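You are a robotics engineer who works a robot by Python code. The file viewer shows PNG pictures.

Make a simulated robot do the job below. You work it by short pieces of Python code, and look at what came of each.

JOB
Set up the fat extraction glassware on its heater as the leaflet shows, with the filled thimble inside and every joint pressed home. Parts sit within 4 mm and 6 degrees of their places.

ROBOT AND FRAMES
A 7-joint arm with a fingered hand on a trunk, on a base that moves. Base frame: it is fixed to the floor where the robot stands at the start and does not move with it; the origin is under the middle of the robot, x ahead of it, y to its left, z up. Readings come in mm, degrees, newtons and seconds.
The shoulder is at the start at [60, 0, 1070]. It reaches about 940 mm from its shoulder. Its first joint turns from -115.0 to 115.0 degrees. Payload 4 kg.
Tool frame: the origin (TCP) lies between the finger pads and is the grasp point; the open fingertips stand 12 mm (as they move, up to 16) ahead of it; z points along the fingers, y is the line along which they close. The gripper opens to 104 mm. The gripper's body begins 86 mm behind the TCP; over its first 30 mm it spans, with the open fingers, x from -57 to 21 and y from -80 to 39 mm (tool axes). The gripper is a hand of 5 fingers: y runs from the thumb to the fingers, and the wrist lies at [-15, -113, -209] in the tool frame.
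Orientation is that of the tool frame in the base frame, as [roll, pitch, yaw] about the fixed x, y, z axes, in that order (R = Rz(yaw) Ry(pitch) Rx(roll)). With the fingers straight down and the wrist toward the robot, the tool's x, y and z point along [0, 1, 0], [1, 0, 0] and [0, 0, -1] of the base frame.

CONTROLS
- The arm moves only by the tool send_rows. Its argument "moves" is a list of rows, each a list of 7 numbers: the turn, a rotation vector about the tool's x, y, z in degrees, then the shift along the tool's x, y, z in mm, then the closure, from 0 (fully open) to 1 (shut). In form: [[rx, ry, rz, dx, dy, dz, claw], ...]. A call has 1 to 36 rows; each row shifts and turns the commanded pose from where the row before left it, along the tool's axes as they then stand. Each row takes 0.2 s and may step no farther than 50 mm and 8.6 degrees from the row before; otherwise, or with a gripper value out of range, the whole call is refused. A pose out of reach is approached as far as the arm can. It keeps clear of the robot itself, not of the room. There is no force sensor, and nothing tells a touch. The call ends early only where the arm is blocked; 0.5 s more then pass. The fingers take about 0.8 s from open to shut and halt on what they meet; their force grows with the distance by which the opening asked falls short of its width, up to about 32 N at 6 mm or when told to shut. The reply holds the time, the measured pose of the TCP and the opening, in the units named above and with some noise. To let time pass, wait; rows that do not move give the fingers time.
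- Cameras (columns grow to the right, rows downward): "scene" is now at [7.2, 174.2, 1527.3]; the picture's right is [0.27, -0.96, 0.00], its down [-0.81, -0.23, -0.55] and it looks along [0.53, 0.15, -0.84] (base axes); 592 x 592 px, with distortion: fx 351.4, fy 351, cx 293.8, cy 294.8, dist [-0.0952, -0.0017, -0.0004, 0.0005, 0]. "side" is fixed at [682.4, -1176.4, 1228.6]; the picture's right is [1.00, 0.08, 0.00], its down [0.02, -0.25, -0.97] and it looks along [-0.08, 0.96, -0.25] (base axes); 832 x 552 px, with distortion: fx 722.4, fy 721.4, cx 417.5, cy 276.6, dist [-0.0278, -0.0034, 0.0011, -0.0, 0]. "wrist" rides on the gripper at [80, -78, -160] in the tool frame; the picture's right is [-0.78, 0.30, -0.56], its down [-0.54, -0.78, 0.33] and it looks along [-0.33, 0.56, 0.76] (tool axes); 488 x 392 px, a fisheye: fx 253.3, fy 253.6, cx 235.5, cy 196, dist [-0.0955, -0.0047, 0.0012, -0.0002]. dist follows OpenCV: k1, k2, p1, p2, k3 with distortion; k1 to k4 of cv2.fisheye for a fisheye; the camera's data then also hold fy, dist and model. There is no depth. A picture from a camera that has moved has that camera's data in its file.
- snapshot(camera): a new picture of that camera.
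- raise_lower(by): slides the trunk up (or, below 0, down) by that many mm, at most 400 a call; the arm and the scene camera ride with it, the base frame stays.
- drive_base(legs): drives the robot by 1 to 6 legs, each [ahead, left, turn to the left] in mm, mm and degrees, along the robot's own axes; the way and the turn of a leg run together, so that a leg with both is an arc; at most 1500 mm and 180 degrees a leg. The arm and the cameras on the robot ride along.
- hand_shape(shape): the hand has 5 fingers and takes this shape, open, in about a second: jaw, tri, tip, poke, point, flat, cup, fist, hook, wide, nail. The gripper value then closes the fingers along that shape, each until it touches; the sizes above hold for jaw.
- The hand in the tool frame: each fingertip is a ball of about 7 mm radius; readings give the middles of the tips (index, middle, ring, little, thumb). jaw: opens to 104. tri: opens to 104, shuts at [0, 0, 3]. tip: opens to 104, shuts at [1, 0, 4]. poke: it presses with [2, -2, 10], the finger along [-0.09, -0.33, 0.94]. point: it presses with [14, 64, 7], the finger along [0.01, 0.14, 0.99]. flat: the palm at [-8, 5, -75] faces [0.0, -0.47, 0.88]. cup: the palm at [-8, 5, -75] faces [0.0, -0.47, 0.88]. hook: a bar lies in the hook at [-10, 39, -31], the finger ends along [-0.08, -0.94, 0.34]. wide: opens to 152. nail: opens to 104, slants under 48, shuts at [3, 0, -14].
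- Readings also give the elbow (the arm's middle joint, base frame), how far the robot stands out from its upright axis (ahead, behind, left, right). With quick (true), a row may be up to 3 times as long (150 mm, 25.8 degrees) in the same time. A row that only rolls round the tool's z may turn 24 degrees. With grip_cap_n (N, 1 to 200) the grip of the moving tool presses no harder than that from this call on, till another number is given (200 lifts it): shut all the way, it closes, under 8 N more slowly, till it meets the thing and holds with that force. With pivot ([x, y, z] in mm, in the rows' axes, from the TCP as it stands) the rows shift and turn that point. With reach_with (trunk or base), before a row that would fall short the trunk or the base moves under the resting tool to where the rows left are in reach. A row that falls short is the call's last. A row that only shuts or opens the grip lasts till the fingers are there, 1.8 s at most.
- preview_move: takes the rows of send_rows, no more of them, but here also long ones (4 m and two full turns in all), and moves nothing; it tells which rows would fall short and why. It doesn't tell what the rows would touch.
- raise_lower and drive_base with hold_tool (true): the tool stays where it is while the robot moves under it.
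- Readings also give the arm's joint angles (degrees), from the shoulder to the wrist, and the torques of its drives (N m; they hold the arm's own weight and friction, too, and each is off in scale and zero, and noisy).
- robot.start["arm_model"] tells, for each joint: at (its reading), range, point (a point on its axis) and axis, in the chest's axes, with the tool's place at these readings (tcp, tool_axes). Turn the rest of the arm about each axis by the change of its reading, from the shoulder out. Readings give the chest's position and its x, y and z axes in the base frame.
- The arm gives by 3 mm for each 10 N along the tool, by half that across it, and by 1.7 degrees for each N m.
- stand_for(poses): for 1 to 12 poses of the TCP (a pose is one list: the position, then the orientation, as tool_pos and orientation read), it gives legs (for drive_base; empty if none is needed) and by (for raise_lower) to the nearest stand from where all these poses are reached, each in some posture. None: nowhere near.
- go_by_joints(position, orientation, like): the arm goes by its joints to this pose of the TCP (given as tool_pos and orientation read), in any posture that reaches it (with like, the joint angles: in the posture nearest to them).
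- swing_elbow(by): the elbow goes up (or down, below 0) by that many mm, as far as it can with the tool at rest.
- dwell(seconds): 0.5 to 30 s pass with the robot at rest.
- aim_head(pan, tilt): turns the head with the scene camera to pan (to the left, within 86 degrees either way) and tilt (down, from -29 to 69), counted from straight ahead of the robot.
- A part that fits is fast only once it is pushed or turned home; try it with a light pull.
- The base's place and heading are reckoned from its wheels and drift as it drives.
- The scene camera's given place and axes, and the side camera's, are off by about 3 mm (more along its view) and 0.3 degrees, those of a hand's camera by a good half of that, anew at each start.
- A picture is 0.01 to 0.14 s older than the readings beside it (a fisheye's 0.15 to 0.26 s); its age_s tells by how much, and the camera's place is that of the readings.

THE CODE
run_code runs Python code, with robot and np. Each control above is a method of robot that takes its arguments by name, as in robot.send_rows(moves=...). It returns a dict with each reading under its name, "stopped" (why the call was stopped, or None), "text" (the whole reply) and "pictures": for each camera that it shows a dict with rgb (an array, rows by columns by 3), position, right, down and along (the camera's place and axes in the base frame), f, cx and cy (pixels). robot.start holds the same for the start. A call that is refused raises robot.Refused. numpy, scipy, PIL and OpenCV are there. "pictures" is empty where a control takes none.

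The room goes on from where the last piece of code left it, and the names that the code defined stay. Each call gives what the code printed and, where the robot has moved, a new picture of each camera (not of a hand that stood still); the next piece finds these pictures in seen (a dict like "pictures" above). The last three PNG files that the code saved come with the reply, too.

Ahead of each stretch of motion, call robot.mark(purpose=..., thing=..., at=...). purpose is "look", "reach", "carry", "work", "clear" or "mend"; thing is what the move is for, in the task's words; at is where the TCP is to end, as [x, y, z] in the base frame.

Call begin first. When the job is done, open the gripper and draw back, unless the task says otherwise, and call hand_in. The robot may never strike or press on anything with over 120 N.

Request:
begin()

```text
The code runs in /workdir/runs/start0.
t: 0.0
tool_pos: [76.2, 323.4, 1052.3]
orientation: [180.0, 0.0, 89.9]
gripper_width: 103.6
shape: jaw
fingertips: [[6.5, 58.5, 3.7], [-11.2, 58.6, 3.7], [-28.6, 57.9, 0.7], [-42.8, 58.1, -18.8], [-0.2, -59.5, 2.0]]
joint angles: [-63.4, 2.3, 44.9, 115.3, 142.8, -79.3, -59.0]
joint torques: [0.53, -5.7, -0.1, -6.67, -0.75, -0.42, 0.04]
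elbow: [63.3, 12.6, 1421.1]
trunk travel left (down, up): [-650.0, 340.0]
robot x, y, heading: [4.0, -0.3, 0.0]
stands out: [276.0, 276.0, 362.0, 276.0]
chest position: [-0.6, 0.7, 1069.5]
chest axes: [[1.0, 0.0, 0.0001], [0.0, 1.0, -0.0014], [-0.0001, 0.0014, 1.0]]
head pan, tilt: [16.0, 56.9]
at 0 s; pictures: scene, wrist, side
```

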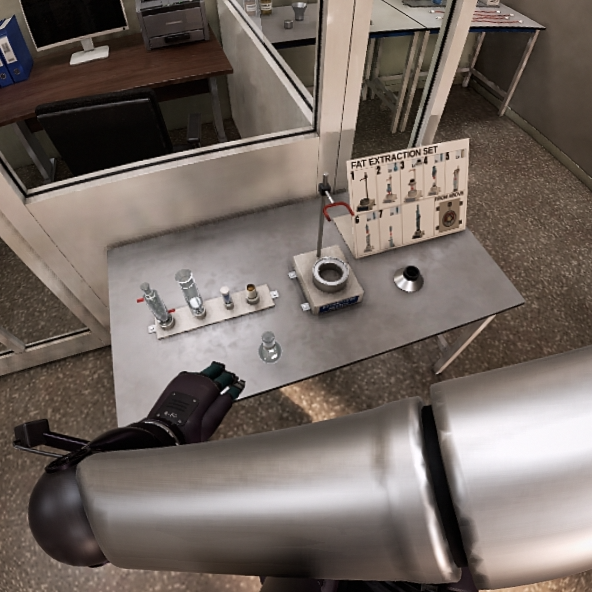

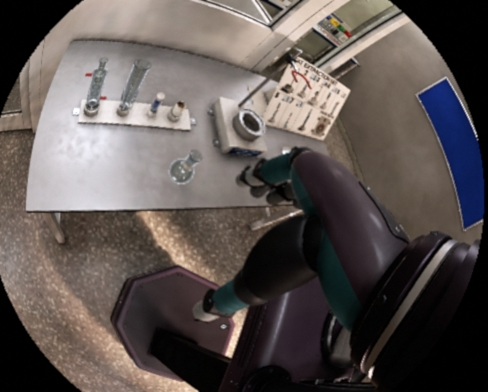

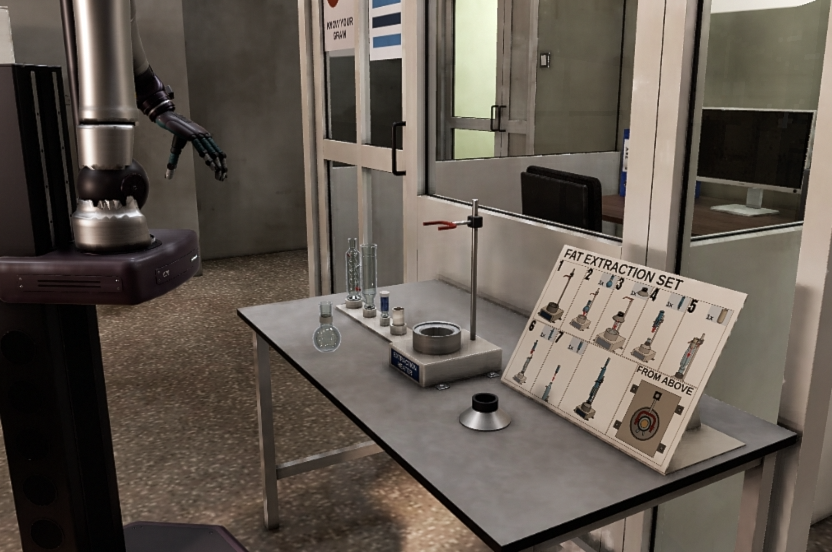

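```python
from PIL import Image
import cv2, pickle
S=robot.start
print(S.keys())
for k,v in S.items():
    if k not in('pictures','text'): print(k,v)
P0=S['pictures']
for k,v in P0.items(): print(k,{a:b for a,b in v.items() if a!='rgb'})
def crop(p,box,s,name):
    rgb=p['rgb'] if isinstance(p,dict) else p
    im=Image.fromarray(np.asarray(rgb).astype('uint8')).crop(box)
    im=im.resize((int(im.width*s),int(im.height*s)),Image.BICUBIC); im.save(name)
crop(P0['side'],(490,235,760,485),5,'a.png')
crop(P0['scene'],(335,130,480,265),8,'b.png')
crop(P0['side'],(300,190,530,440),5,'c.png')
```

```text
dict_keys(['stopped', 'text', 't', 'tool_pos', 'orientation', 'gripper_width', 'shape', 'fingertips', 'joint angles', 'joint torques', 'elbow', 'trunk travel left (down, up)', 'robot x, y, heading', 'stands out', 'chest position', 'chest axes', 'head pan, tilt', 'pictures', 'arm_model'])
stopped None
t 0.0
tool_pos [76.2, 323.4, 1052.3]
orientation [180.0, 0.0, 89.9]
gripper_width 103.6
shape jaw
fingertips [[6.5, 58.5, 3.7], [-11.2, 58.6, 3.7], [-28.6, 57.9, 0.7], [-42.8, 58.1, -18.8], [-0.2, -59.5, 2.0]]
joint angles [-63.4, 2.3, 44.9, 115.3, 142.8, -79.3, -59.0]
joint torques [0.53, -5.7, -0.1, -6.67, -0.75, -0.42, 0.04]
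elbow [63.3, 12.6, 1421.1]
trunk travel left (down, up) [-650.0, 340.0]
robot x, y, heading [4.0, -0.3, 0.0]
stands out [276.0, 276.0, 362.0, 276.0]
chest position [-0.6, 0.7, 1069.5]
chest axes [[1.0, 0.0, 0.0001], [0.0, 1.0, -0.0014], [-0.0001, 0.0014, 1.0]]
head pan, tilt [16.0, 56.9]
arm_model {'at': [-63.43, 2.3, 44.94, 115.29, 142.84, -79.29, -58.96], 'range': [[-112.0, 112.0], [-18.0, 155.0], [-147.0, 147.0], [2.0, 152.0], [-164.0, 164.0], [-115.0, 115.0], [-172.0, 172.0]], 'point': [[60.1, -1.3, -99.9], [60.1, -1.5, 0.1], [62.0, 2.2, 105.0], [66.5, 10.6, 349.8], [33.7, 105.0, 299.3], [-36.1, 305.6, 191.8], [6.0, 305.8, 135.9]], 'axis': [[-0.0001, 0.0014, -1.0], [-0.8944, 0.4473, 0.0007], [0.0181, 0.0346, 0.9992], [-0.9488, -0.3147, 0.0281], [-0.2929, 0.8429, -0.4514], [0.6846, 0.5145, 0.5164], [0.6014, 0.0016, -0.7989]], 'slides': [False, False, False, False, False, False, False], 'tcp': [77.3, 321.1, -17.4], 'tool_axes': [[0.0001, 1.0, 0.0021], [1.0, -0.0001, -0.0005], [-0.0005, 0.0021, -1.0]]}
scene {'position': array([   7.2,  174.2, 1527.3]), 'right': array([ 0.2749, -0.9615,  0.0013]), 'down': array([-0.805 , -0.2309, -0.5465]), 'along': array([ 0.5258,  0.1491, -0.8374]), 'f': 351.4, 'cx': 293.8, 'cy': 294.8, 'fy': 351.0, 'dist': array([-0.0952, -0.0017, -0.0004,  0.0005,  0.    ]), 'model': 'radial', 'age_s': 0.112}
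wrist {'position': array([-1.0000e+00,  4.0400e+02,  1.2127e+03]), 'right': array([ 0.2959, -0.776 ,  0.557 ]), 'down': array([-0.7772, -0.5347, -0.332 ]), 'along': array([ 0.5555, -0.3347, -0.7613]), 'f': 253.3, 'cx': 235.5, 'cy': 196.0, 'fy': 253.6, 'dist': array([-0.0955, -0.0047,  0.0012, -0.0002]), 'model': 'fisheye', 'age_s': 0.206}
side {'position': array([  682.4, -1176.4,  1228.6]), 'right': array([0.9965, 0.0839, 0.    ]), 'down': array([ 0.021 , -0.2495, -0.9681]), 'along': array([-0.0812,  0.9647, -0.2504]), 'f': 722.4, 'cx': 417.5, 'cy': 276.6, 'fy': 721.4, 'dist': array([-0.0278, -0.0034,  0.0011, -0.    ,  0.    ]), 'model': 'radial', 'age_s': 0.129}
at 0 s; pictures: a.png, b.png, c.png
```

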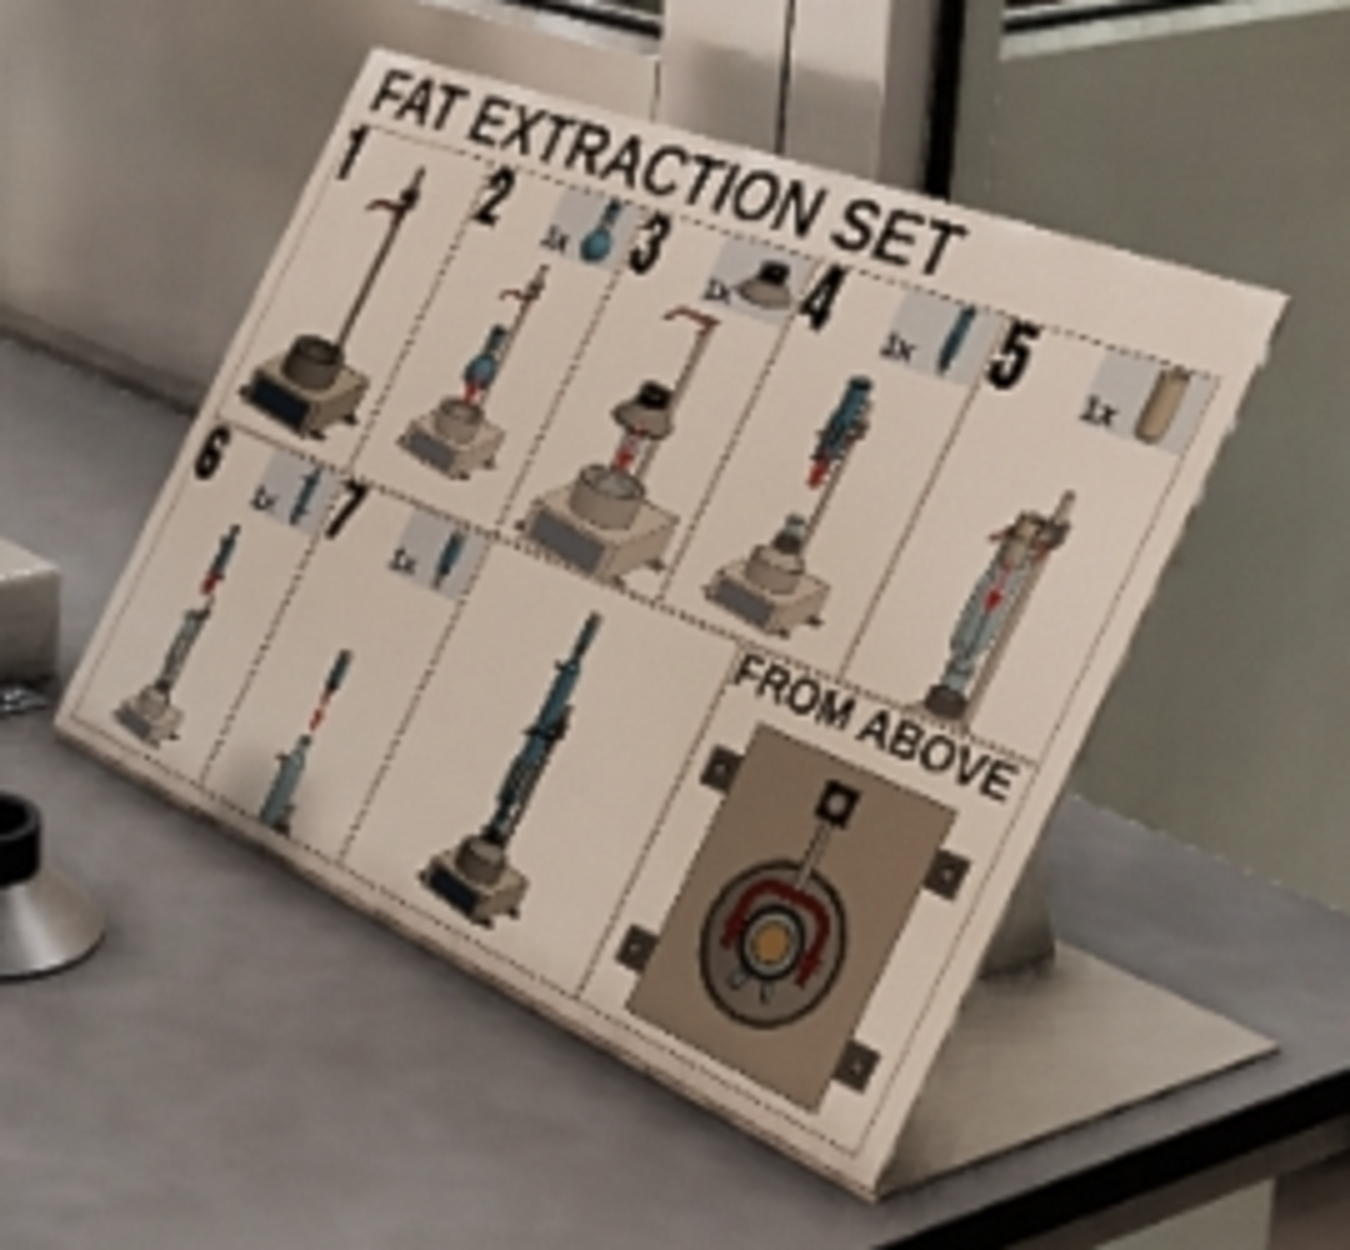

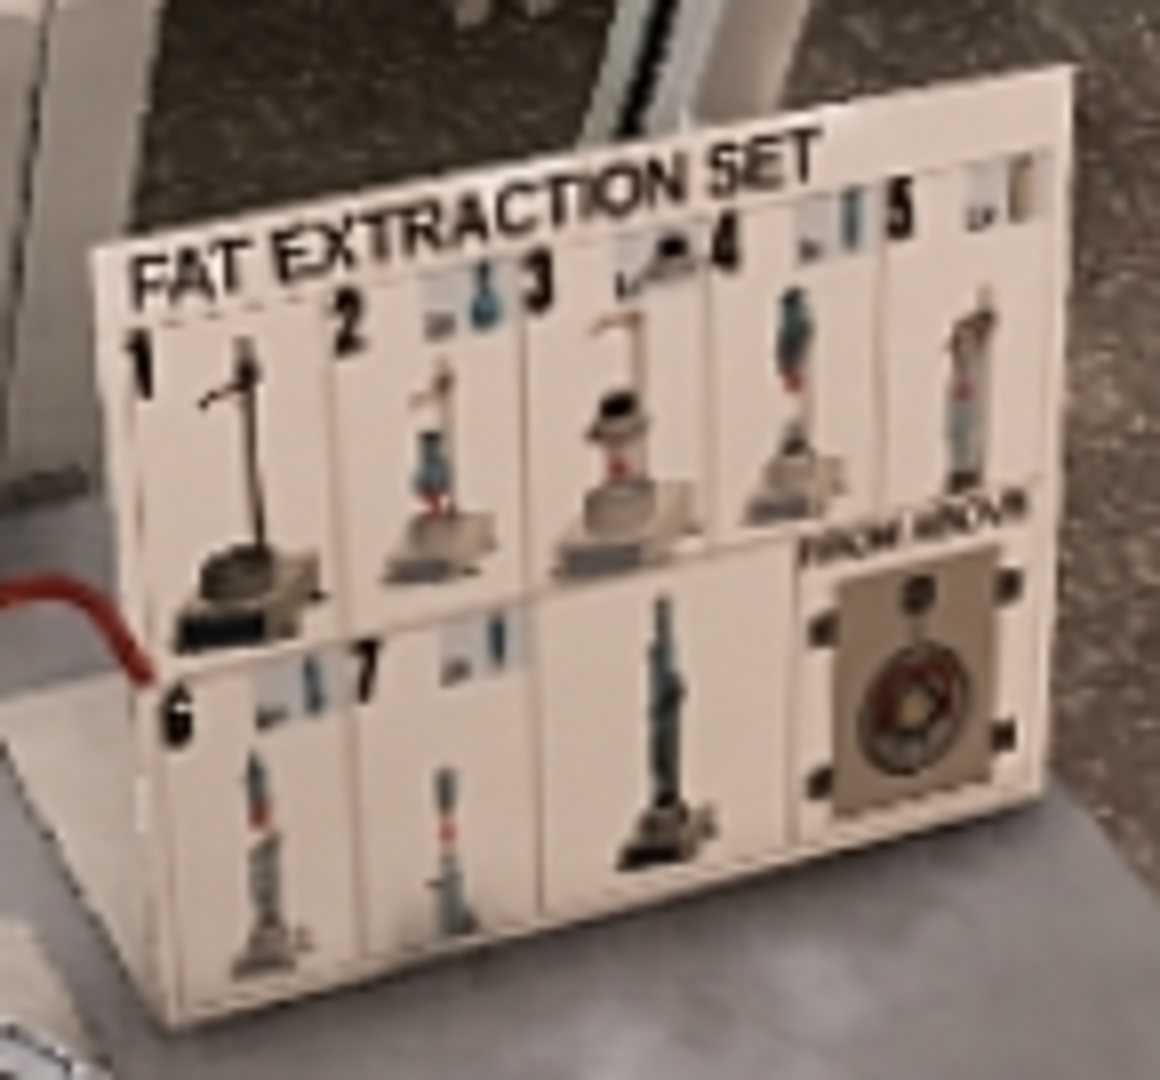

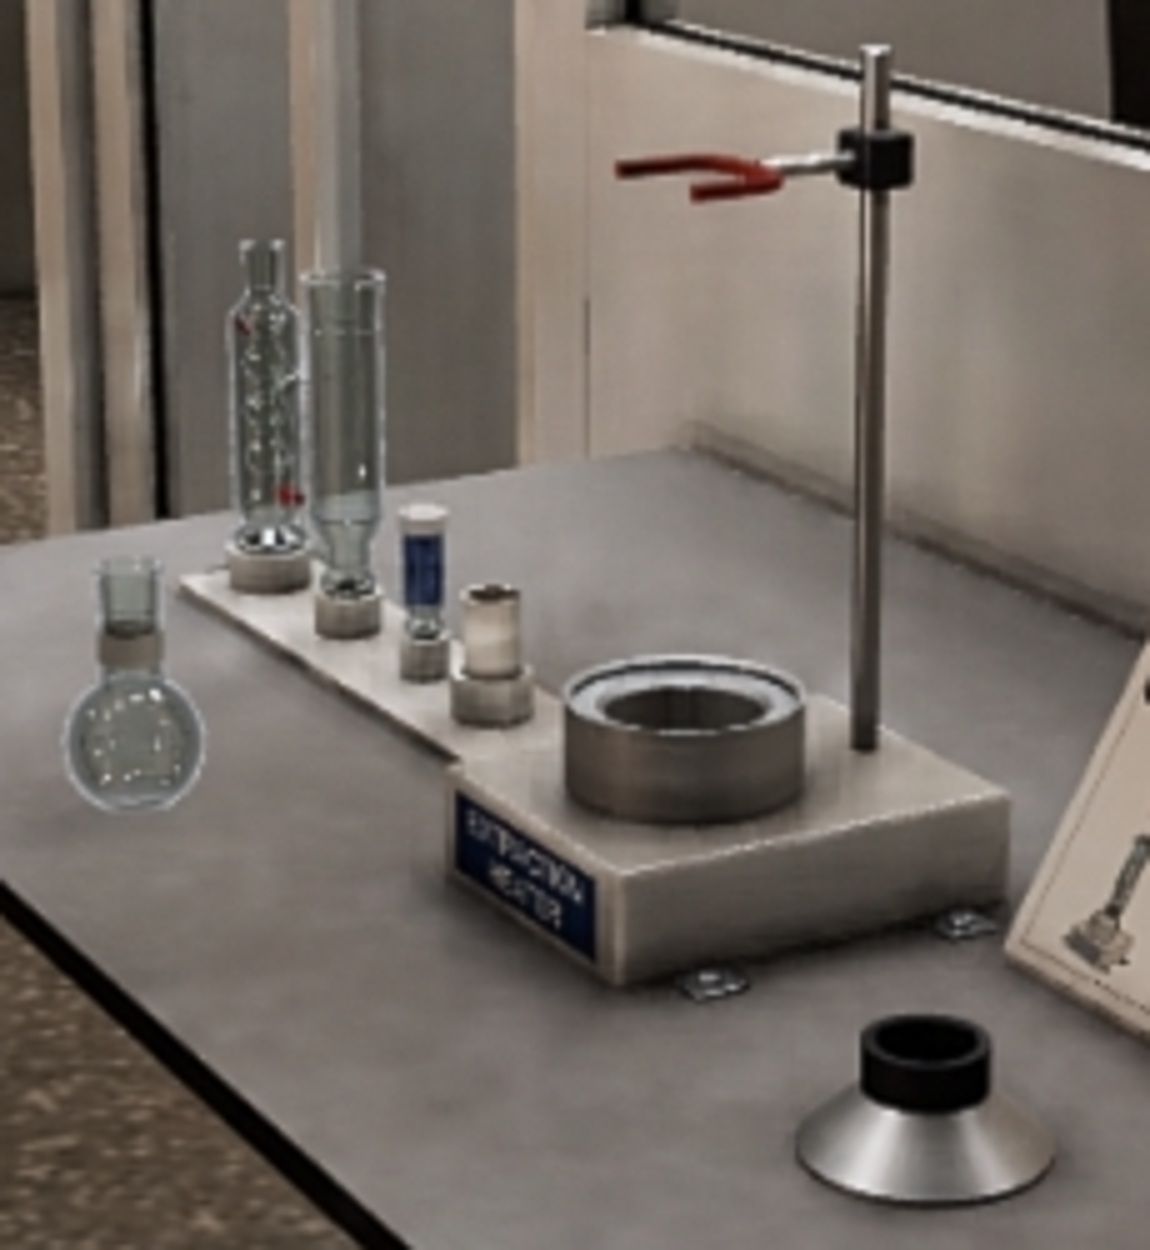

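```python
def avg(cam,n=8):
    L=[robot.snapshot(camera=cam)['pictures'][cam] for i in range(n)]
    p=dict(L[0]); p['rgb']=np.mean([l['rgb'].astype(float) for l in L],0).round().astype('uint8')
    for k in('position','right','down','along'): p[k]=np.mean([l[k] for l in L],0)
    p['all']=[l['rgb'] for l in L]
    return p
import time
t0=time.time()
A={c:avg(c) for c in('side','scene','wrist')}
print(time.time()-t0)
print([np.std(np.array(A[c]['all']).astype(float),0).mean() for c in A])
src=np.float32([[490+375/5,235+48/5],[490+1290/5,235+297/5],[490+875/5,235+1195/5],[490+55/5,235+722/5]])-0.5
dst=np.float32([[0,0],[1600,0],[1600,1150],[0,1150]])
H=cv2.getPerspectiveTransform(src,dst)
Image.fromarray(cv2.warpPerspective(A['side']['rgb'],H,(1600,1150),flags=cv2.INTER_CUBIC)).save('a.png')
crop(A['scene'],(125,255,295,375),8,'b.png')
crop(A['side'],(305,225,425,365),9,'c.png')
```

```text
15.124337673187256
[np.float64(0.6888146127734099), np.float64(0.6893517552806183), np.float64(3.312373885617159)]
at 0 s; pictures: a.png, b.png, c.png
```

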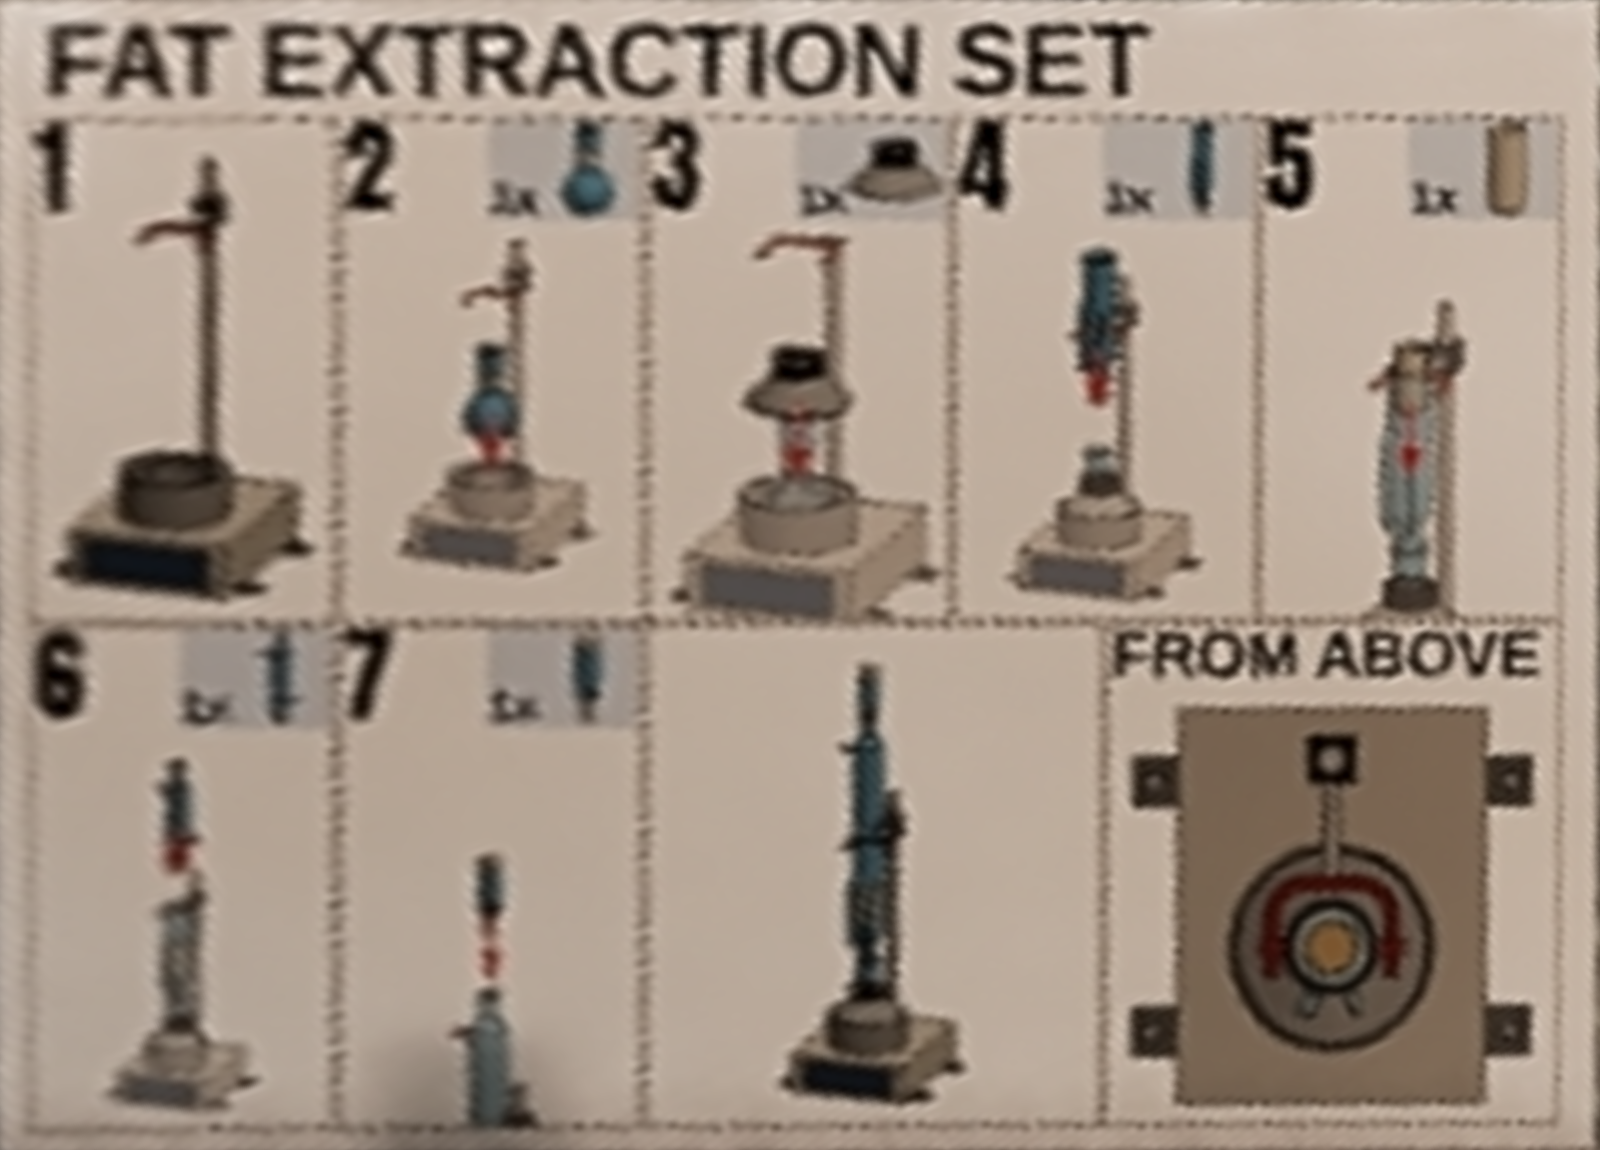

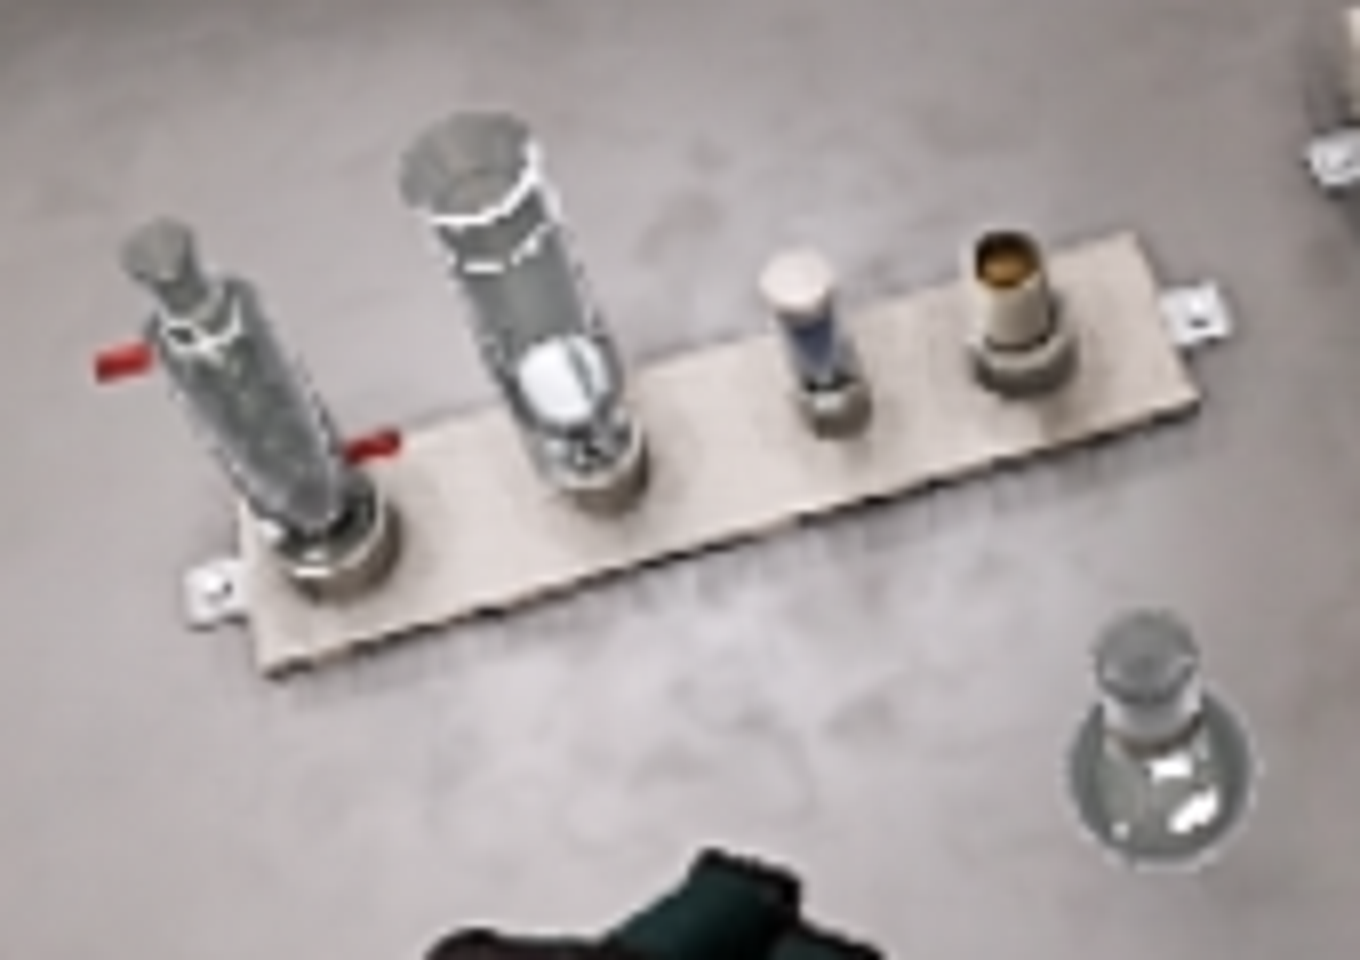

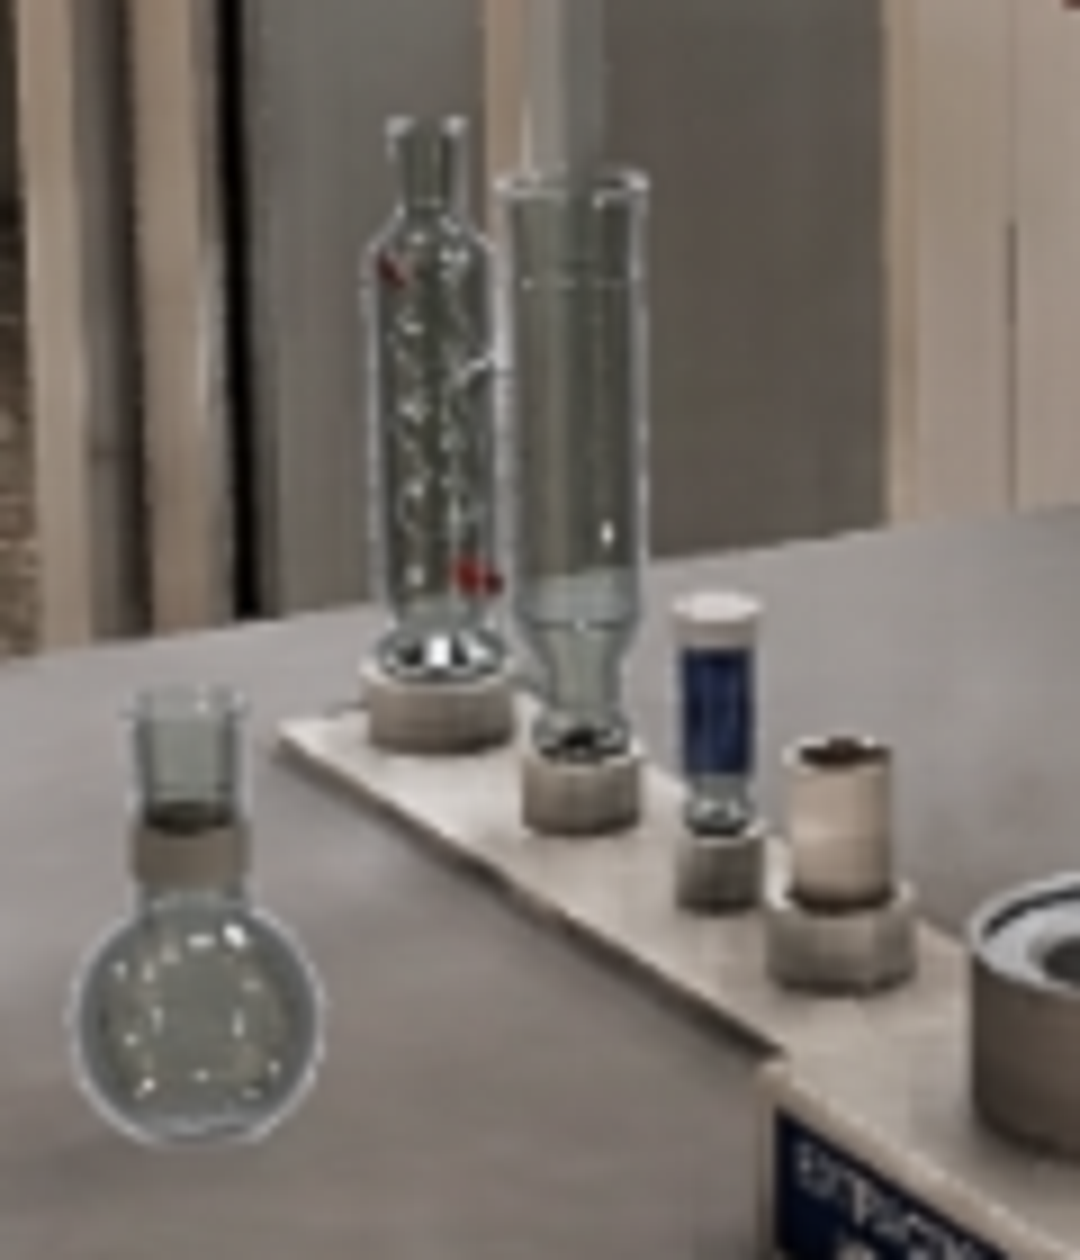

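```python
from scipy.spatial.transform import Rotation as Rot
from scipy.optimize import least_squares
from PIL import ImageDraw
np.set_printoptions(precision=1,suppress=True,linewidth=160)
def camR(p):
    M=np.array([p['right'],p['down'],p['along']],float); u,s,vt=np.linalg.svd(M); return u@vt
def KK(p): return np.array([[p['f'],0,p['cx']],[0,p['fy'],p['cy']],[0,0,1.]])
def proj(p,X):
    X=np.asarray(X,float); sh=X.shape; X=X.reshape(-1,3)
    c=(X-p['position'])@camR(p).T; d=p['dist']
    if p['model']=='fisheye':
        r=np.hypot(c[:,0],c[:,1])+1e-9; th=np.arctan2(r,c[:,2])
        td=th*(1+d[0]*th**2+d[1]*th**4+d[2]*th**6+d[3]*th**8); x=c[:,0]/r*td; y=c[:,1]/r*td
    else:
        a=c[:,0]/c[:,2]; b=c[:,1]/c[:,2]; r2=a*a+b*b; k=1+d[0]*r2+d[1]*r2**2+d[4]*r2**3
        x=a*k+2*d[2]*a*b+d[3]*(r2+2*a*a); y=b*k+d[2]*(r2+2*b*b)+2*d[3]*a*b
    return np.stack([p['f']*x+p['cx'],p['fy']*y+p['cy']],-1).reshape(sh[:-1]+(2,))
def ray(p,uv):
    uv=np.array(uv,float).reshape(1,1,2); d=np.array(p['dist'],float)
    if p['model']=='fisheye':
        x=(uv[0,0,0]-p['cx'])/p['f']; y=(uv[0,0,1]-p['cy'])/p['fy']; td=np.hypot(x,y)+1e-12; th=td
        for i in range(50): th=td/(1+d[0]*th**2+d[1]*th**4+d[2]*th**6+d[3]*th**8)
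        v=np.array([x/td*np.sin(th),y/td*np.sin(th),np.cos(th)])
    else:
        n=cv2.undistortPointsIter(uv,KK(p),d,None,None,(3,50,1e-9))[0,0]; v=np.array([n[0],n[1],1])
    v=camR(p).T@v; return v/np.linalg.norm(v)
def onz(p,uv,z):
    v=ray(p,uv); return p['position']+v*(z-p['position'][2])/v[2]
def tri(*obs):
    Am=np.zeros((3,3));b=np.zeros(3)
    for p,uv in obs:
        v=ray(p,uv); M=np.eye(3)-np.outer(v,v); w=1; Am+=M; b+=M@p['position']
    X=np.linalg.solve(Am,b)
    X=least_squares(lambda X:np.concatenate([proj(p,X)-uv for p,uv in obs]),X).x
    return X,[np.round(proj(p,X)-uv,2) for p,uv in obs]
def cp(box,s,x,y): return np.array([box[0]+x/s-0.5,box[1]+y/s-0.5])
sc=lambda x,y:(A['scene'],cp((125,255),8,x,y))
sd=lambda x,y:(A['side'],cp((305,225),9,x,y))
for n,a,b in [('flasktop',sc(1147,655),sd(187,703)),('flaskball',sc(1162,772),sd(198,1022)),('condtop',sc(158,252),sd(427,124)),('extop',sc(470,166),sd(572,184)),('drytop',sc(797,280),sd(716,606)),('thimtop',sc(1006,259),sd(837,751)),('nipU',sc(98,368),sd(382,262)),('nipL',sc(398,440),sd(488,583)),('rackcorner',sc(268,668),sd(280,735))]:
    print(n,*tri(a,b))
crop(A['scene'],(280,170,430,325),8,'a.png')
crop(A['side'],(380,190,520,440),6,'b.png')
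crop(A['wrist'],(60,40,280,200),6,'c.png')
```

```text
flasktop [350.1 335.5 772.2] [array([0., 0.]), array([ 0., -0.])]
flaskball [349.8 335.7 688.8] [array([-0. , -0.2]), array([-0.1,  0.1])]
condtop [357.2 641.9 854.8] [array([-0. , -0.6]), array([-0.5,  0.4])]
extop [411.5 564.7 854.6] [array([-0. , -0.5]), array([-0.4,  0.3])]
drytop [459.4 495.7 753.9] [array([-0. , -0.5]), array([-0.4,  0.3])]
thimtop [499.  438.2 732.1] [array([-0. , -0.2]), array([-0.1,  0.1])]
nipU [337.6 671.7 807. ] [array([-0. , -0.6]), array([-0.5,  0.3])]
nipL [377.7 612.5 726.3] [array([-0. , -0.4]), array([-0.3,  0.2])]
rackcorner [308.5 646.9 668.4] [array([-0. , -0.4]), array([-0.3,  0.2])]
at 0 s; pictures: a.png, b.png, c.png
```

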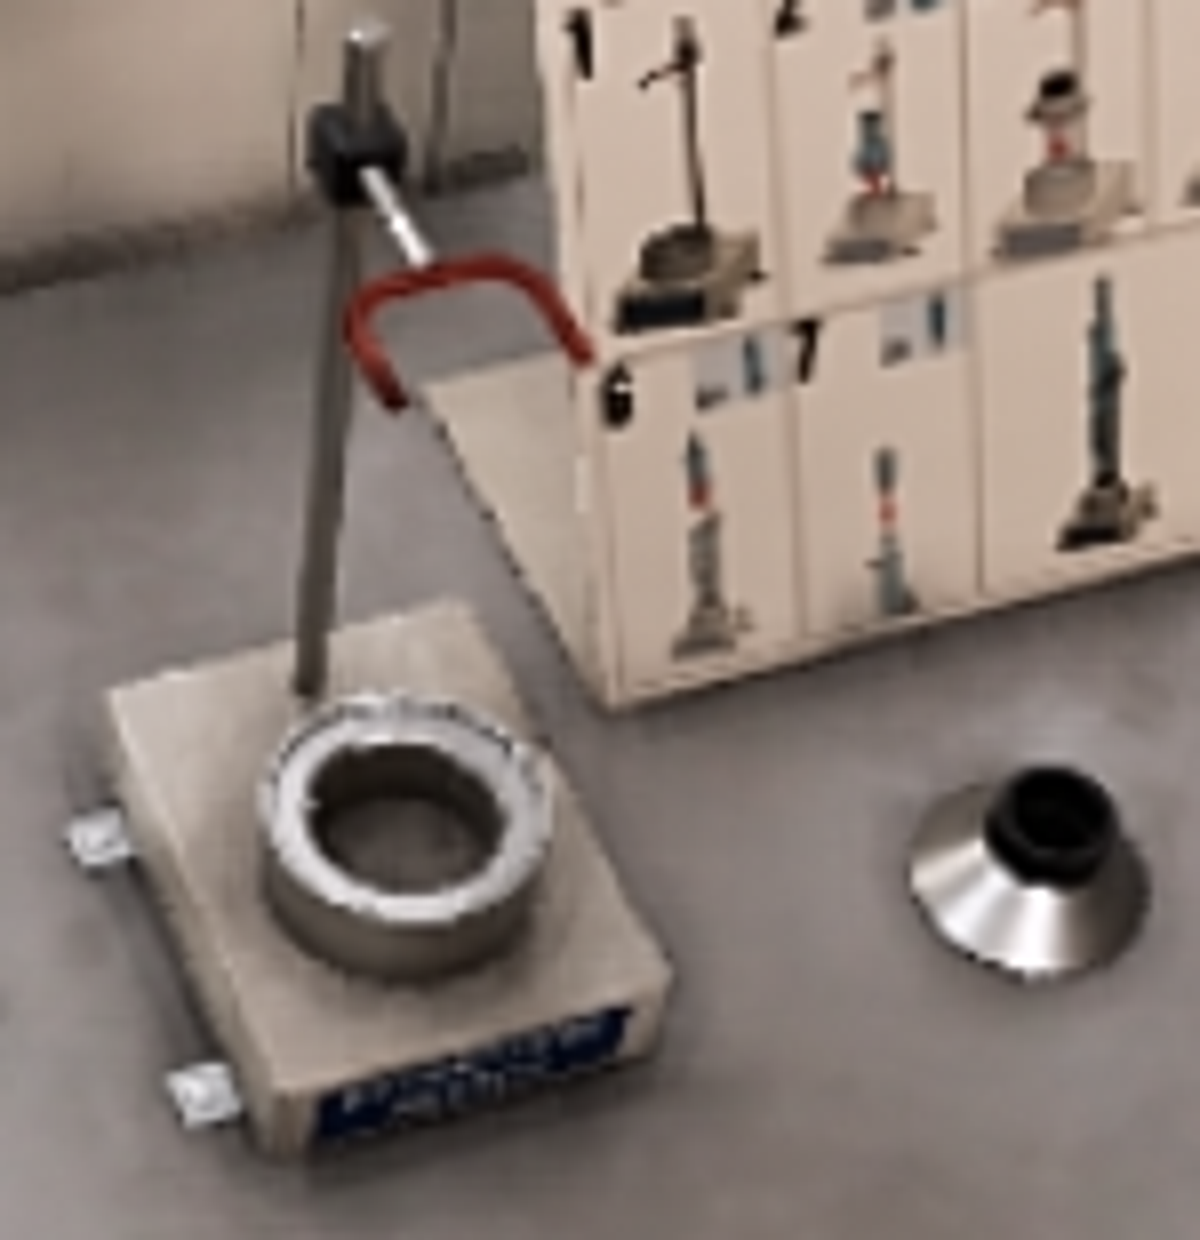

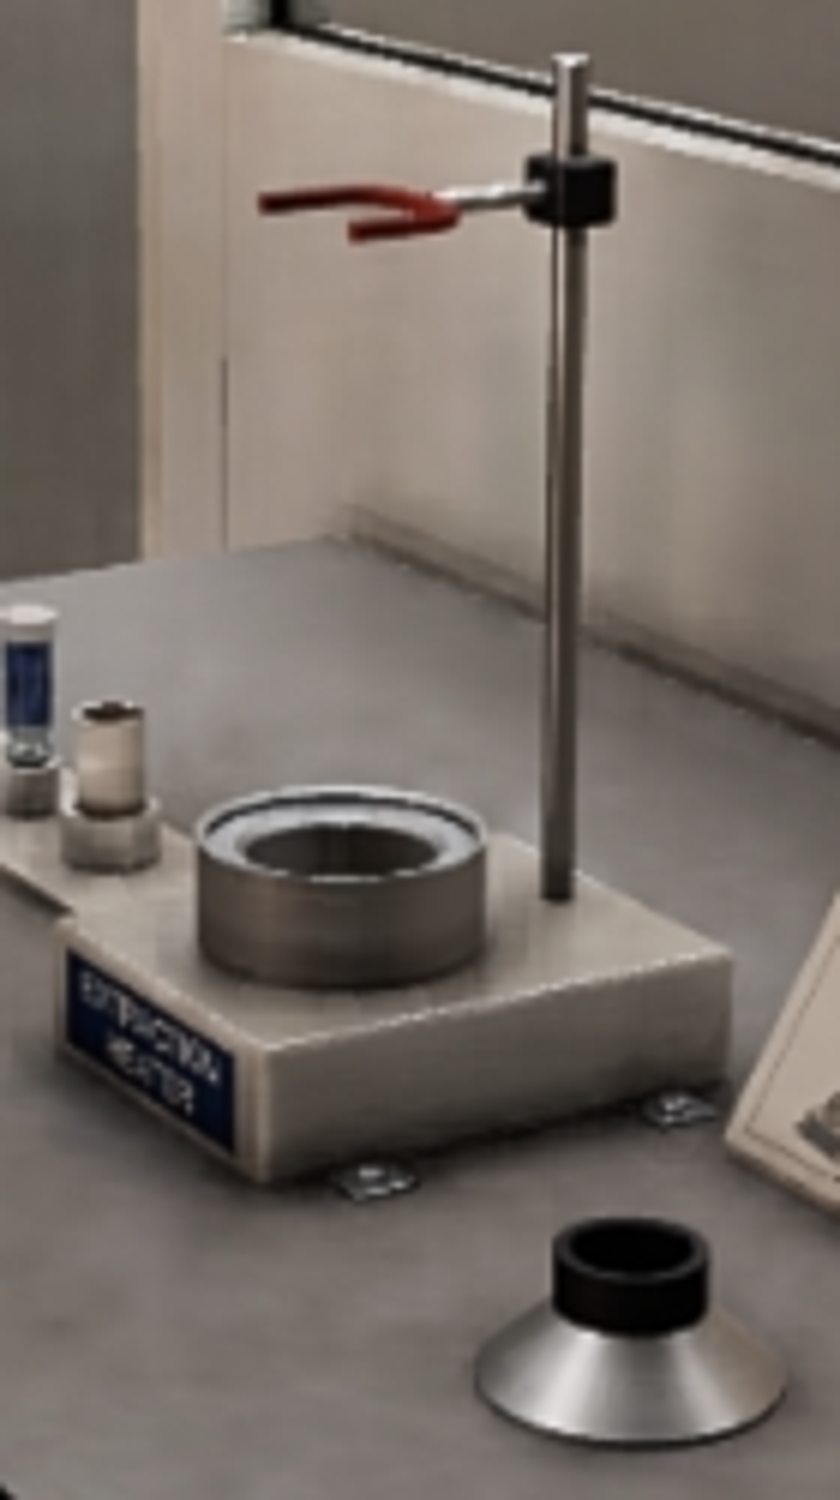

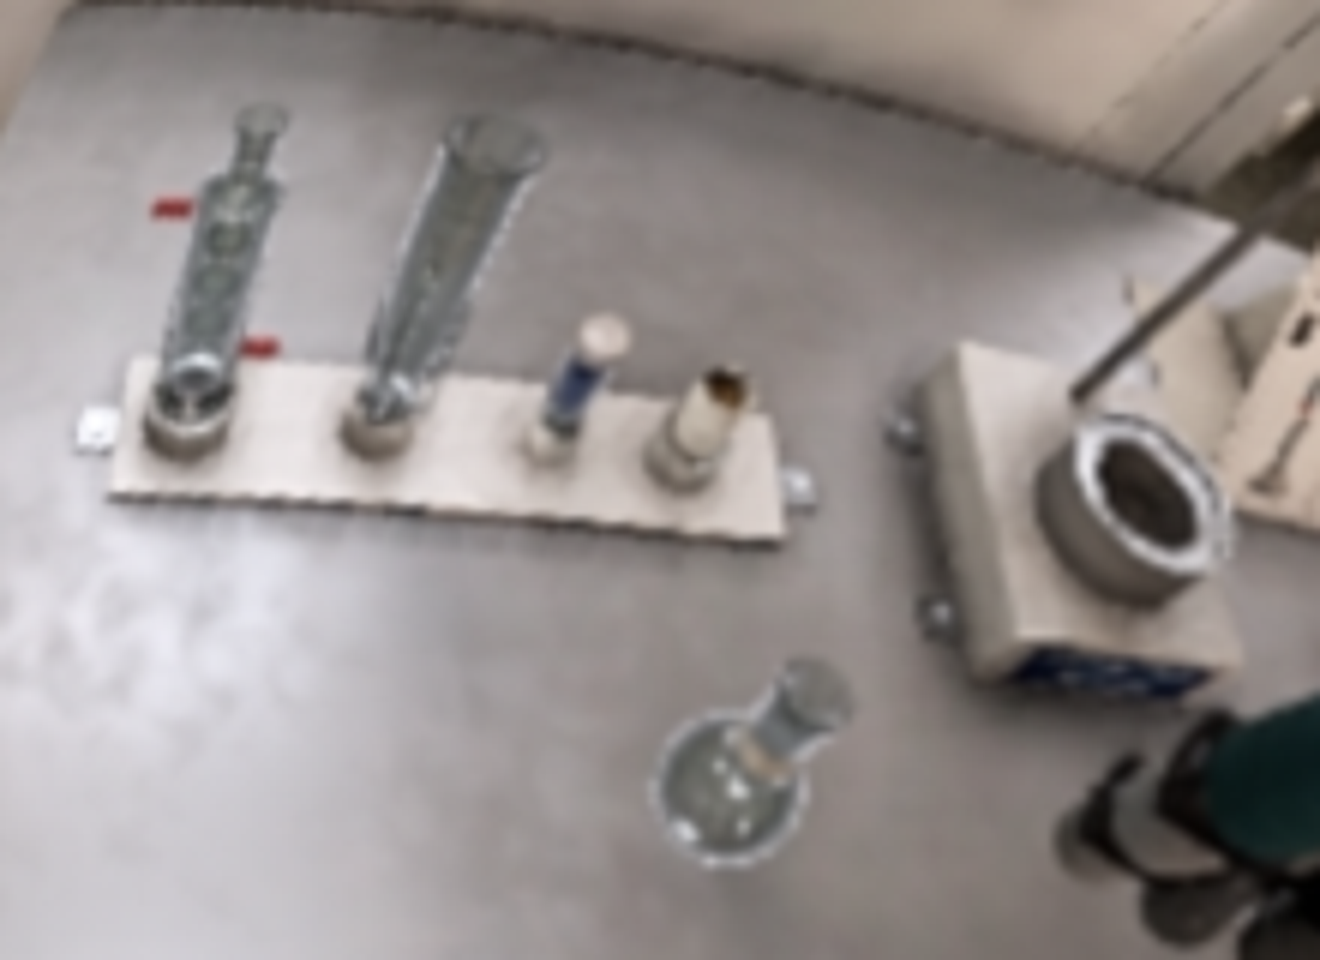

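```python
sc2=lambda x,y:(A['scene'],cp((280,170),8,x,y))
sd2=lambda x,y:(A['side'],cp((380,190),6,x,y))
wr=lambda x,y:(A['wrist'],cp((60,40),6,x,y))
pts={}
for n,*o in [('rodtop',sc2(366,35),sd2(571,60)),('rodbase',sc2(308,688),sd2(557,896)),('forkL',sc2(398,403),sd2(260,203)),('forkR',sc2(585,360),sd2(351,232)),('forkback',sc2(425,272),sd2(438,200)),('well',sc2(405,808),sd2(342,832)),('lidtop',sc2(1055,808),sd2(631,1247)),('lidbot',sc2(1029,875),sd2(631,1372)),('hFR',sc2(671,972),sd2(264,1048)),('hFL',sc2(272,1096),sd2(55,922)),('hBR',sc2(462,596),sd2(731,953)),('hFRb',sc2(660,1045),sd2(264,1184)),('leafBL',sc2(612,712),sd2(728,1140)),
 ('flasktop',sc(1147,655),sd(187,703),wr(814,697)),('condtop',sc(158,252),sd(427,124),wr(262,120)),('extop',sc(470,166),sd(572,184),wr(497,146)),('drytop',sc(797,280),sd(716,606),wr(605,334)),('thimtop',sc(1006,259),sd(837,751),wr(729,385)),('well3',sc2(405,808),sd2(342,832),wr(1153,495))]:
    X,r=tri(*o); pts[n]=X; print(n,X,r)
for n,a,b in [('tFR',(524,302),(502,548)),('tBR',(468,230),(801,433))]:
    print(n,*tri((A['scene'],np.array(a)),(A['side'],np.array(b))))
for uv in [(237,310),(502,548),(801,433),(437,279)]: print(onz(A['side'],uv,660))
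for uv in [(106,248),(117,420),(524,302),(240,400)]: print(onz(A['scene'],uv,660))
print('leaf top',tri((A['scene'],cp((335,130),8,92,248)),(A['side'],cp((490,235),5,375,48))),tri((A['scene'],cp((335,130),8,1073,66)),(A['side'],cp((490,235),5,1290,297))),tri((A['scene'],cp((335,130),8,1045,797)),(A['side'],cp((490,235),5,875,1195))))
def wid(p,X,px): return px*((np.array(X)-p['position'])@p['along'])/p['f']
s=A['side']
print('flask ball',wid(s,pts['flasktop'],245/9),'neck',wid(s,pts['flasktop'],108/9),'ext',wid(s,pts['extop'],137/9),'cond',wid(s,pts['condtop'],118/9),wid(s,pts['condtop'],66/9),'dry',wid(s,pts['drytop'],78/9),'thim',wid(s,pts['thimtop'],102/9))
print('well',wid(s,pts['well'],290/6),wid(s,pts['well'],195/6),'lid',wid(s,pts['lidtop'],156/6),wid(s,pts['lidtop'],120/6),wid(s,pts['lidbot'],312/6))
```

```text
rodtop [ 674.5  288.8 1011.3] [array([ 0.1, -1.1]), array([-0.6,  0.8])]
rodbase [675.9 288.9 712.7] [array([-0. , -0.6]), array([-0.3,  0.3])]
forkL [572.4 253.  968.2] [array([ 0. , -0.4]), array([-0.2,  0.2])]
forkR [605.4 206.2 967.4] [array([ 0. , -0.6]), array([-0.3,  0.4])]
forkback [630.6 257.9 967.7] [array([ 0.1, -1.4]), array([-0.8,  1. ])]
well [601.8 238.5 751.4] [array([-0. , -0.7]), array([-0.4,  0.3])]
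lidtop [701.9   9.1 703.5] [array([0. , 0.4]), array([ 0.2, -0.1])]
lidbot [702.3   8.1 663.5] [array([-0. , -0.1]), array([-0.1,  0.1])]
hFR [583.9 135.5 712.6] [array([0. , 0.2]), array([ 0.1, -0.1])]
hFL [500.  258.2 708.9] [array([-0. , -0.3]), array([-0.2,  0.1])]
hBR [736.9 242.6 710.5] [array([-0. , -0.1]), array([-0.1,  0.1])]
hFRb [584.1 131.8 666.7] [array([0. , 0.1]), array([ 0., -0.])]
leafBL [734.8 177.3 667.7] [array([-0. , -0.7]), array([-0.3,  0.3])]
flasktop [349.9 336.3 771.6] [array([-0.3,  0.1]), array([0. , 0.1]), array([ 0.3, -0.1])]
condtop [357.3 643.4 854.6] [array([-0.5, -0.7]), array([-0.4,  0.3]), array([0.4, 0.5])]
extop [411.5 565.3 854.3] [array([-0.2, -0.4]), array([-0.4,  0.4]), array([0.2, 0. ])]
drytop [459.6 496.6 754. ] [array([-0.3, -0.7]), array([-0.2,  0.2]), array([0.1, 0.5])]
thimtop [499.3 439.3 732.1] [array([-0.4, -0.3]), array([ 0.1, -0. ]), array([0.2, 0.6])]
well3 [601.5 238.4 751.1] [array([ 0. , -0.6]), array([-0.5,  0.5]), array([ 0.1, -0.4])]
tFR [ 723.2 -355.4  654.5] [array([0. , 0.2]), array([ 0.1, -0.1])]
tBR [1150.3 -170.8  717.6] [array([  3.9, -45. ]), array([-11.6,  14.9])]
[ 47.5 618.9 660. ]
[ 722.7 -363.4  660. ]
[1245.3   -0.5  660. ]
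[560.8 989.7 660. ]
[558.2 983.  660. ]
[ 75.7 646.9 660. ]
[ 719.5 -352.1  660. ]
[213.9 371.4 660. ]
leaf top (array([857. , 265. , 927.4]), [array([ 0.1, -1. ]), array([-0.4,  0.6])]) (array([1097.2,  -78.9,  926.7]), [array([ 0.2, -1.2]), array([-0.3,  0.5])]) (array([ 973.9, -165.4,  664.8]), [array([ 0. , -0.5]), array([-0.1,  0.1])])
flask ball 60.321317277574394 neck 26.590621493787896 ext 37.844055753910354 cond 34.04159267111971 19.04021284994831 dry 21.00535042215168 thim 26.637320751681738
well 99.75854022571879 67.07901842763849 lid 45.83625168147657 35.258655139597366 92.31878897597484
at 0 s; pictures: none, as the robot has not moved
```

```python
AM=S['arm_model']
q0=np.array(AM['at']); JP=np.array(AM['point']); JA=np.array(AM['axis']); JA/=np.linalg.norm(JA,axis=1)[:,None]; JR=np.array(AM['range'])
T0=np.eye(4); T0[:3,:3]=Rot.from_matrix(np.array(AM['tool_axes']).T).as_matrix(); T0[:3,3]=AM['tcp']
def fk(q,chest=(0,0,1069.5)):
    T=np.eye(4); T[:3,3]=chest; P=[];Ax=[]
    for i in range(7):
        P.append(T[:3,:3]@JP[i]+T[:3,3]); Ax.append(T[:3,:3]@JA[i])
        R=Rot.from_rotvec(JA[i]*np.radians(q[i]-q0[i])).as_matrix(); M=np.eye(4); M[:3,:3]=R; M[:3,3]=JP[i]-R@JP[i]; T=T@M
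    return T@T0,np.array(P),np.array(Ax)
def Rside(psi,tilt,roll=0):
    p,t=np.radians([psi,tilt]); h=np.array([np.cos(p),np.sin(p),0]); up=np.array([0,0,1.])
    z=h*np.cos(t)-up*np.sin(t); x=up*np.cos(t)+h*np.sin(t); y=np.cross(z,x)
    return Rot.from_rotvec(h*np.radians(roll)).as_matrix()@np.array([x,y,z]).T
def rpy(R): return Rot.from_matrix(R).as_euler('xyz',degrees=True)
def Rof(o): return Rot.from_euler('xyz',o,degrees=True).as_matrix()
def ik(p,R,qi,chest=(0,0,1069.5),w=0.02):
    def f(q):
        T,P,_=fk(q,chest)
        return np.r_[T[:3,3]-p,Rot.from_matrix(T[:3,:3]@R.T).as_rotvec()*300,w*(q-qi)]
    r=least_squares(f,np.clip(qi,JR[:,0]+1,JR[:,1]-1),bounds=(JR[:,0],JR[:,1]))
    return r.x,np.linalg.norm(r.fun[:6])
U=np.array([np.cos(np.radians(35)),np.sin(np.radians(35)),0]); V=np.array([-U[1],U[0],0]); Z=np.array([0,0,1.])
poses={'flask':([350,336,757],Rside(50,15)),'flaskP':([602,238,808],Rside(40,15)),'lid':([702,8,695],Rside(25,45)),'lidP':([602,238,785],Rside(35,45)),'ext':([411,565,810],Rside(35,0)),'extP':([602,238,935],Rside(35,0)),'thim':([499,439,724],Rside(50,45)),'thimP':([602,238,1000],Rside(40,45)),'cond':([357,642,785],Rside(35,0)),'condP':([602,238,1080],Rside(35,0)),'dry':([459,496,740],Rside(50,25)),'dryP':([602,238,1200],Rside(40,25))}
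q=q0
for n,(p,R) in poses.items():
    q,e=ik(np.array(p,float),R,q); T,P,_=fk(q)
    print(n,q,round(e,1),'elbow',P[3],'wrist',P[5])
    print('   ',{k:v for k,v in (robot.stand_for(poses=[list(map(float,p))+list(rpy(R))]) or {}).items() if k not in('pictures','text','stopped')})
```

```text
flask [ -54.7   81.7   16.1  114.5   47.3 -100.4   81.2] 0.0 elbow [ 260.2  281.1 1120.6] wrist [130.7 251.2 796.8]
    {'legs': [], 'by': 0.0}
flaskP [-32.8  69.   -1.  104.5  31.2 -72.   78.1] 0.0 elbow [ 334.6  175.3 1195.4] wrist [371.3 192.5 847.7]
    {'legs': [], 'by': 0.0}
lid [-17.1  76.  -14.8  86.2  36.7 -32.6  60.1] 0.0 elbow [ 384.6   98.2 1154.5] wrist [510.4  43.8 832.4]
    {'legs': [], 'by': 0.0}
lidP [-40.3  59.3  -6.8 100.5  62.4 -39.2  40.5] 0.0 elbow [ 289.4  193.  1248.6] wrist [407.1 240.  922.4]
    {'legs': [], 'by': 0.0}
ext [-76.1  88.2   3.7  56.7  78.2 -86.2  54.9] 0.0 elbow [ 144.4  338.  1080.8] wrist [174.5 537.9 795. ]
solution.py:74: UserWarning: Gimbal lock detected. Setting third angle to zero since it is not possible to uniquely determine all angles.
    {'legs': [[0.0, 75.0, 0.0]], 'by': 0.0}
extP [-46.5  58.  -13.3 110.1  42.6 -73.2  89.8] 0.0 elbow [ 264.4  213.6 1255.2] wrist [365.5 210.9 920.1]
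    {'legs': [], 'by': 0.0}
thim [-54.7  71.    3.6  86.6  69.3 -47.5  31.6] 0.0 elbow [ 251.1  268.5 1184.1] wrist [310.2 390.4 861.3]
    {'legs': [], 'by': 0.0}
thimP [-35.6  27.6  -3.4 106.4  87.1 -30.7  -1.5] 0.0 elbow [ 191.8   92.3 1380. ] wrist [ 407.6  223.  1137.3]
    {'legs': [], 'by': 0.0}
cond [-84.7 105.2  -1.5  21.3  89.4 -86.8  36.5] 0.1 elbow [ 91.3 334.8 978. ] wrist [120.5 614.8 770. ]
    {'legs': [[0.0, 150.0, 0.0]], 'by': 0.0}
condP [-50.9  34.4 -19.1 115.8  43.4 -59.3  77.4] 0.0 elbow [ 184.6  151.5 1358.7] wrist [ 365.6  210.9 1065.1]
    {'legs': [], 'by': 0.0}
dry [-66.9  77.7  -1.   82.7  64.4 -59.7  56. ] 0.0 elbow [ 194.5  312.8 1144.5] wrist [246.2 418.8 814.9]
    {'legs': [], 'by': 0.0}
dryP [-45.4   9.5 -14.7 104.4  90.3 -27.7  -2.3] 0.0 elbow [ 100.7   39.2 1414.8] wrist [ 378.9  198.9 1274.8]
    {'legs': [], 'by': 0.0}
at 0 s; pictures: scene, wrist, side
```

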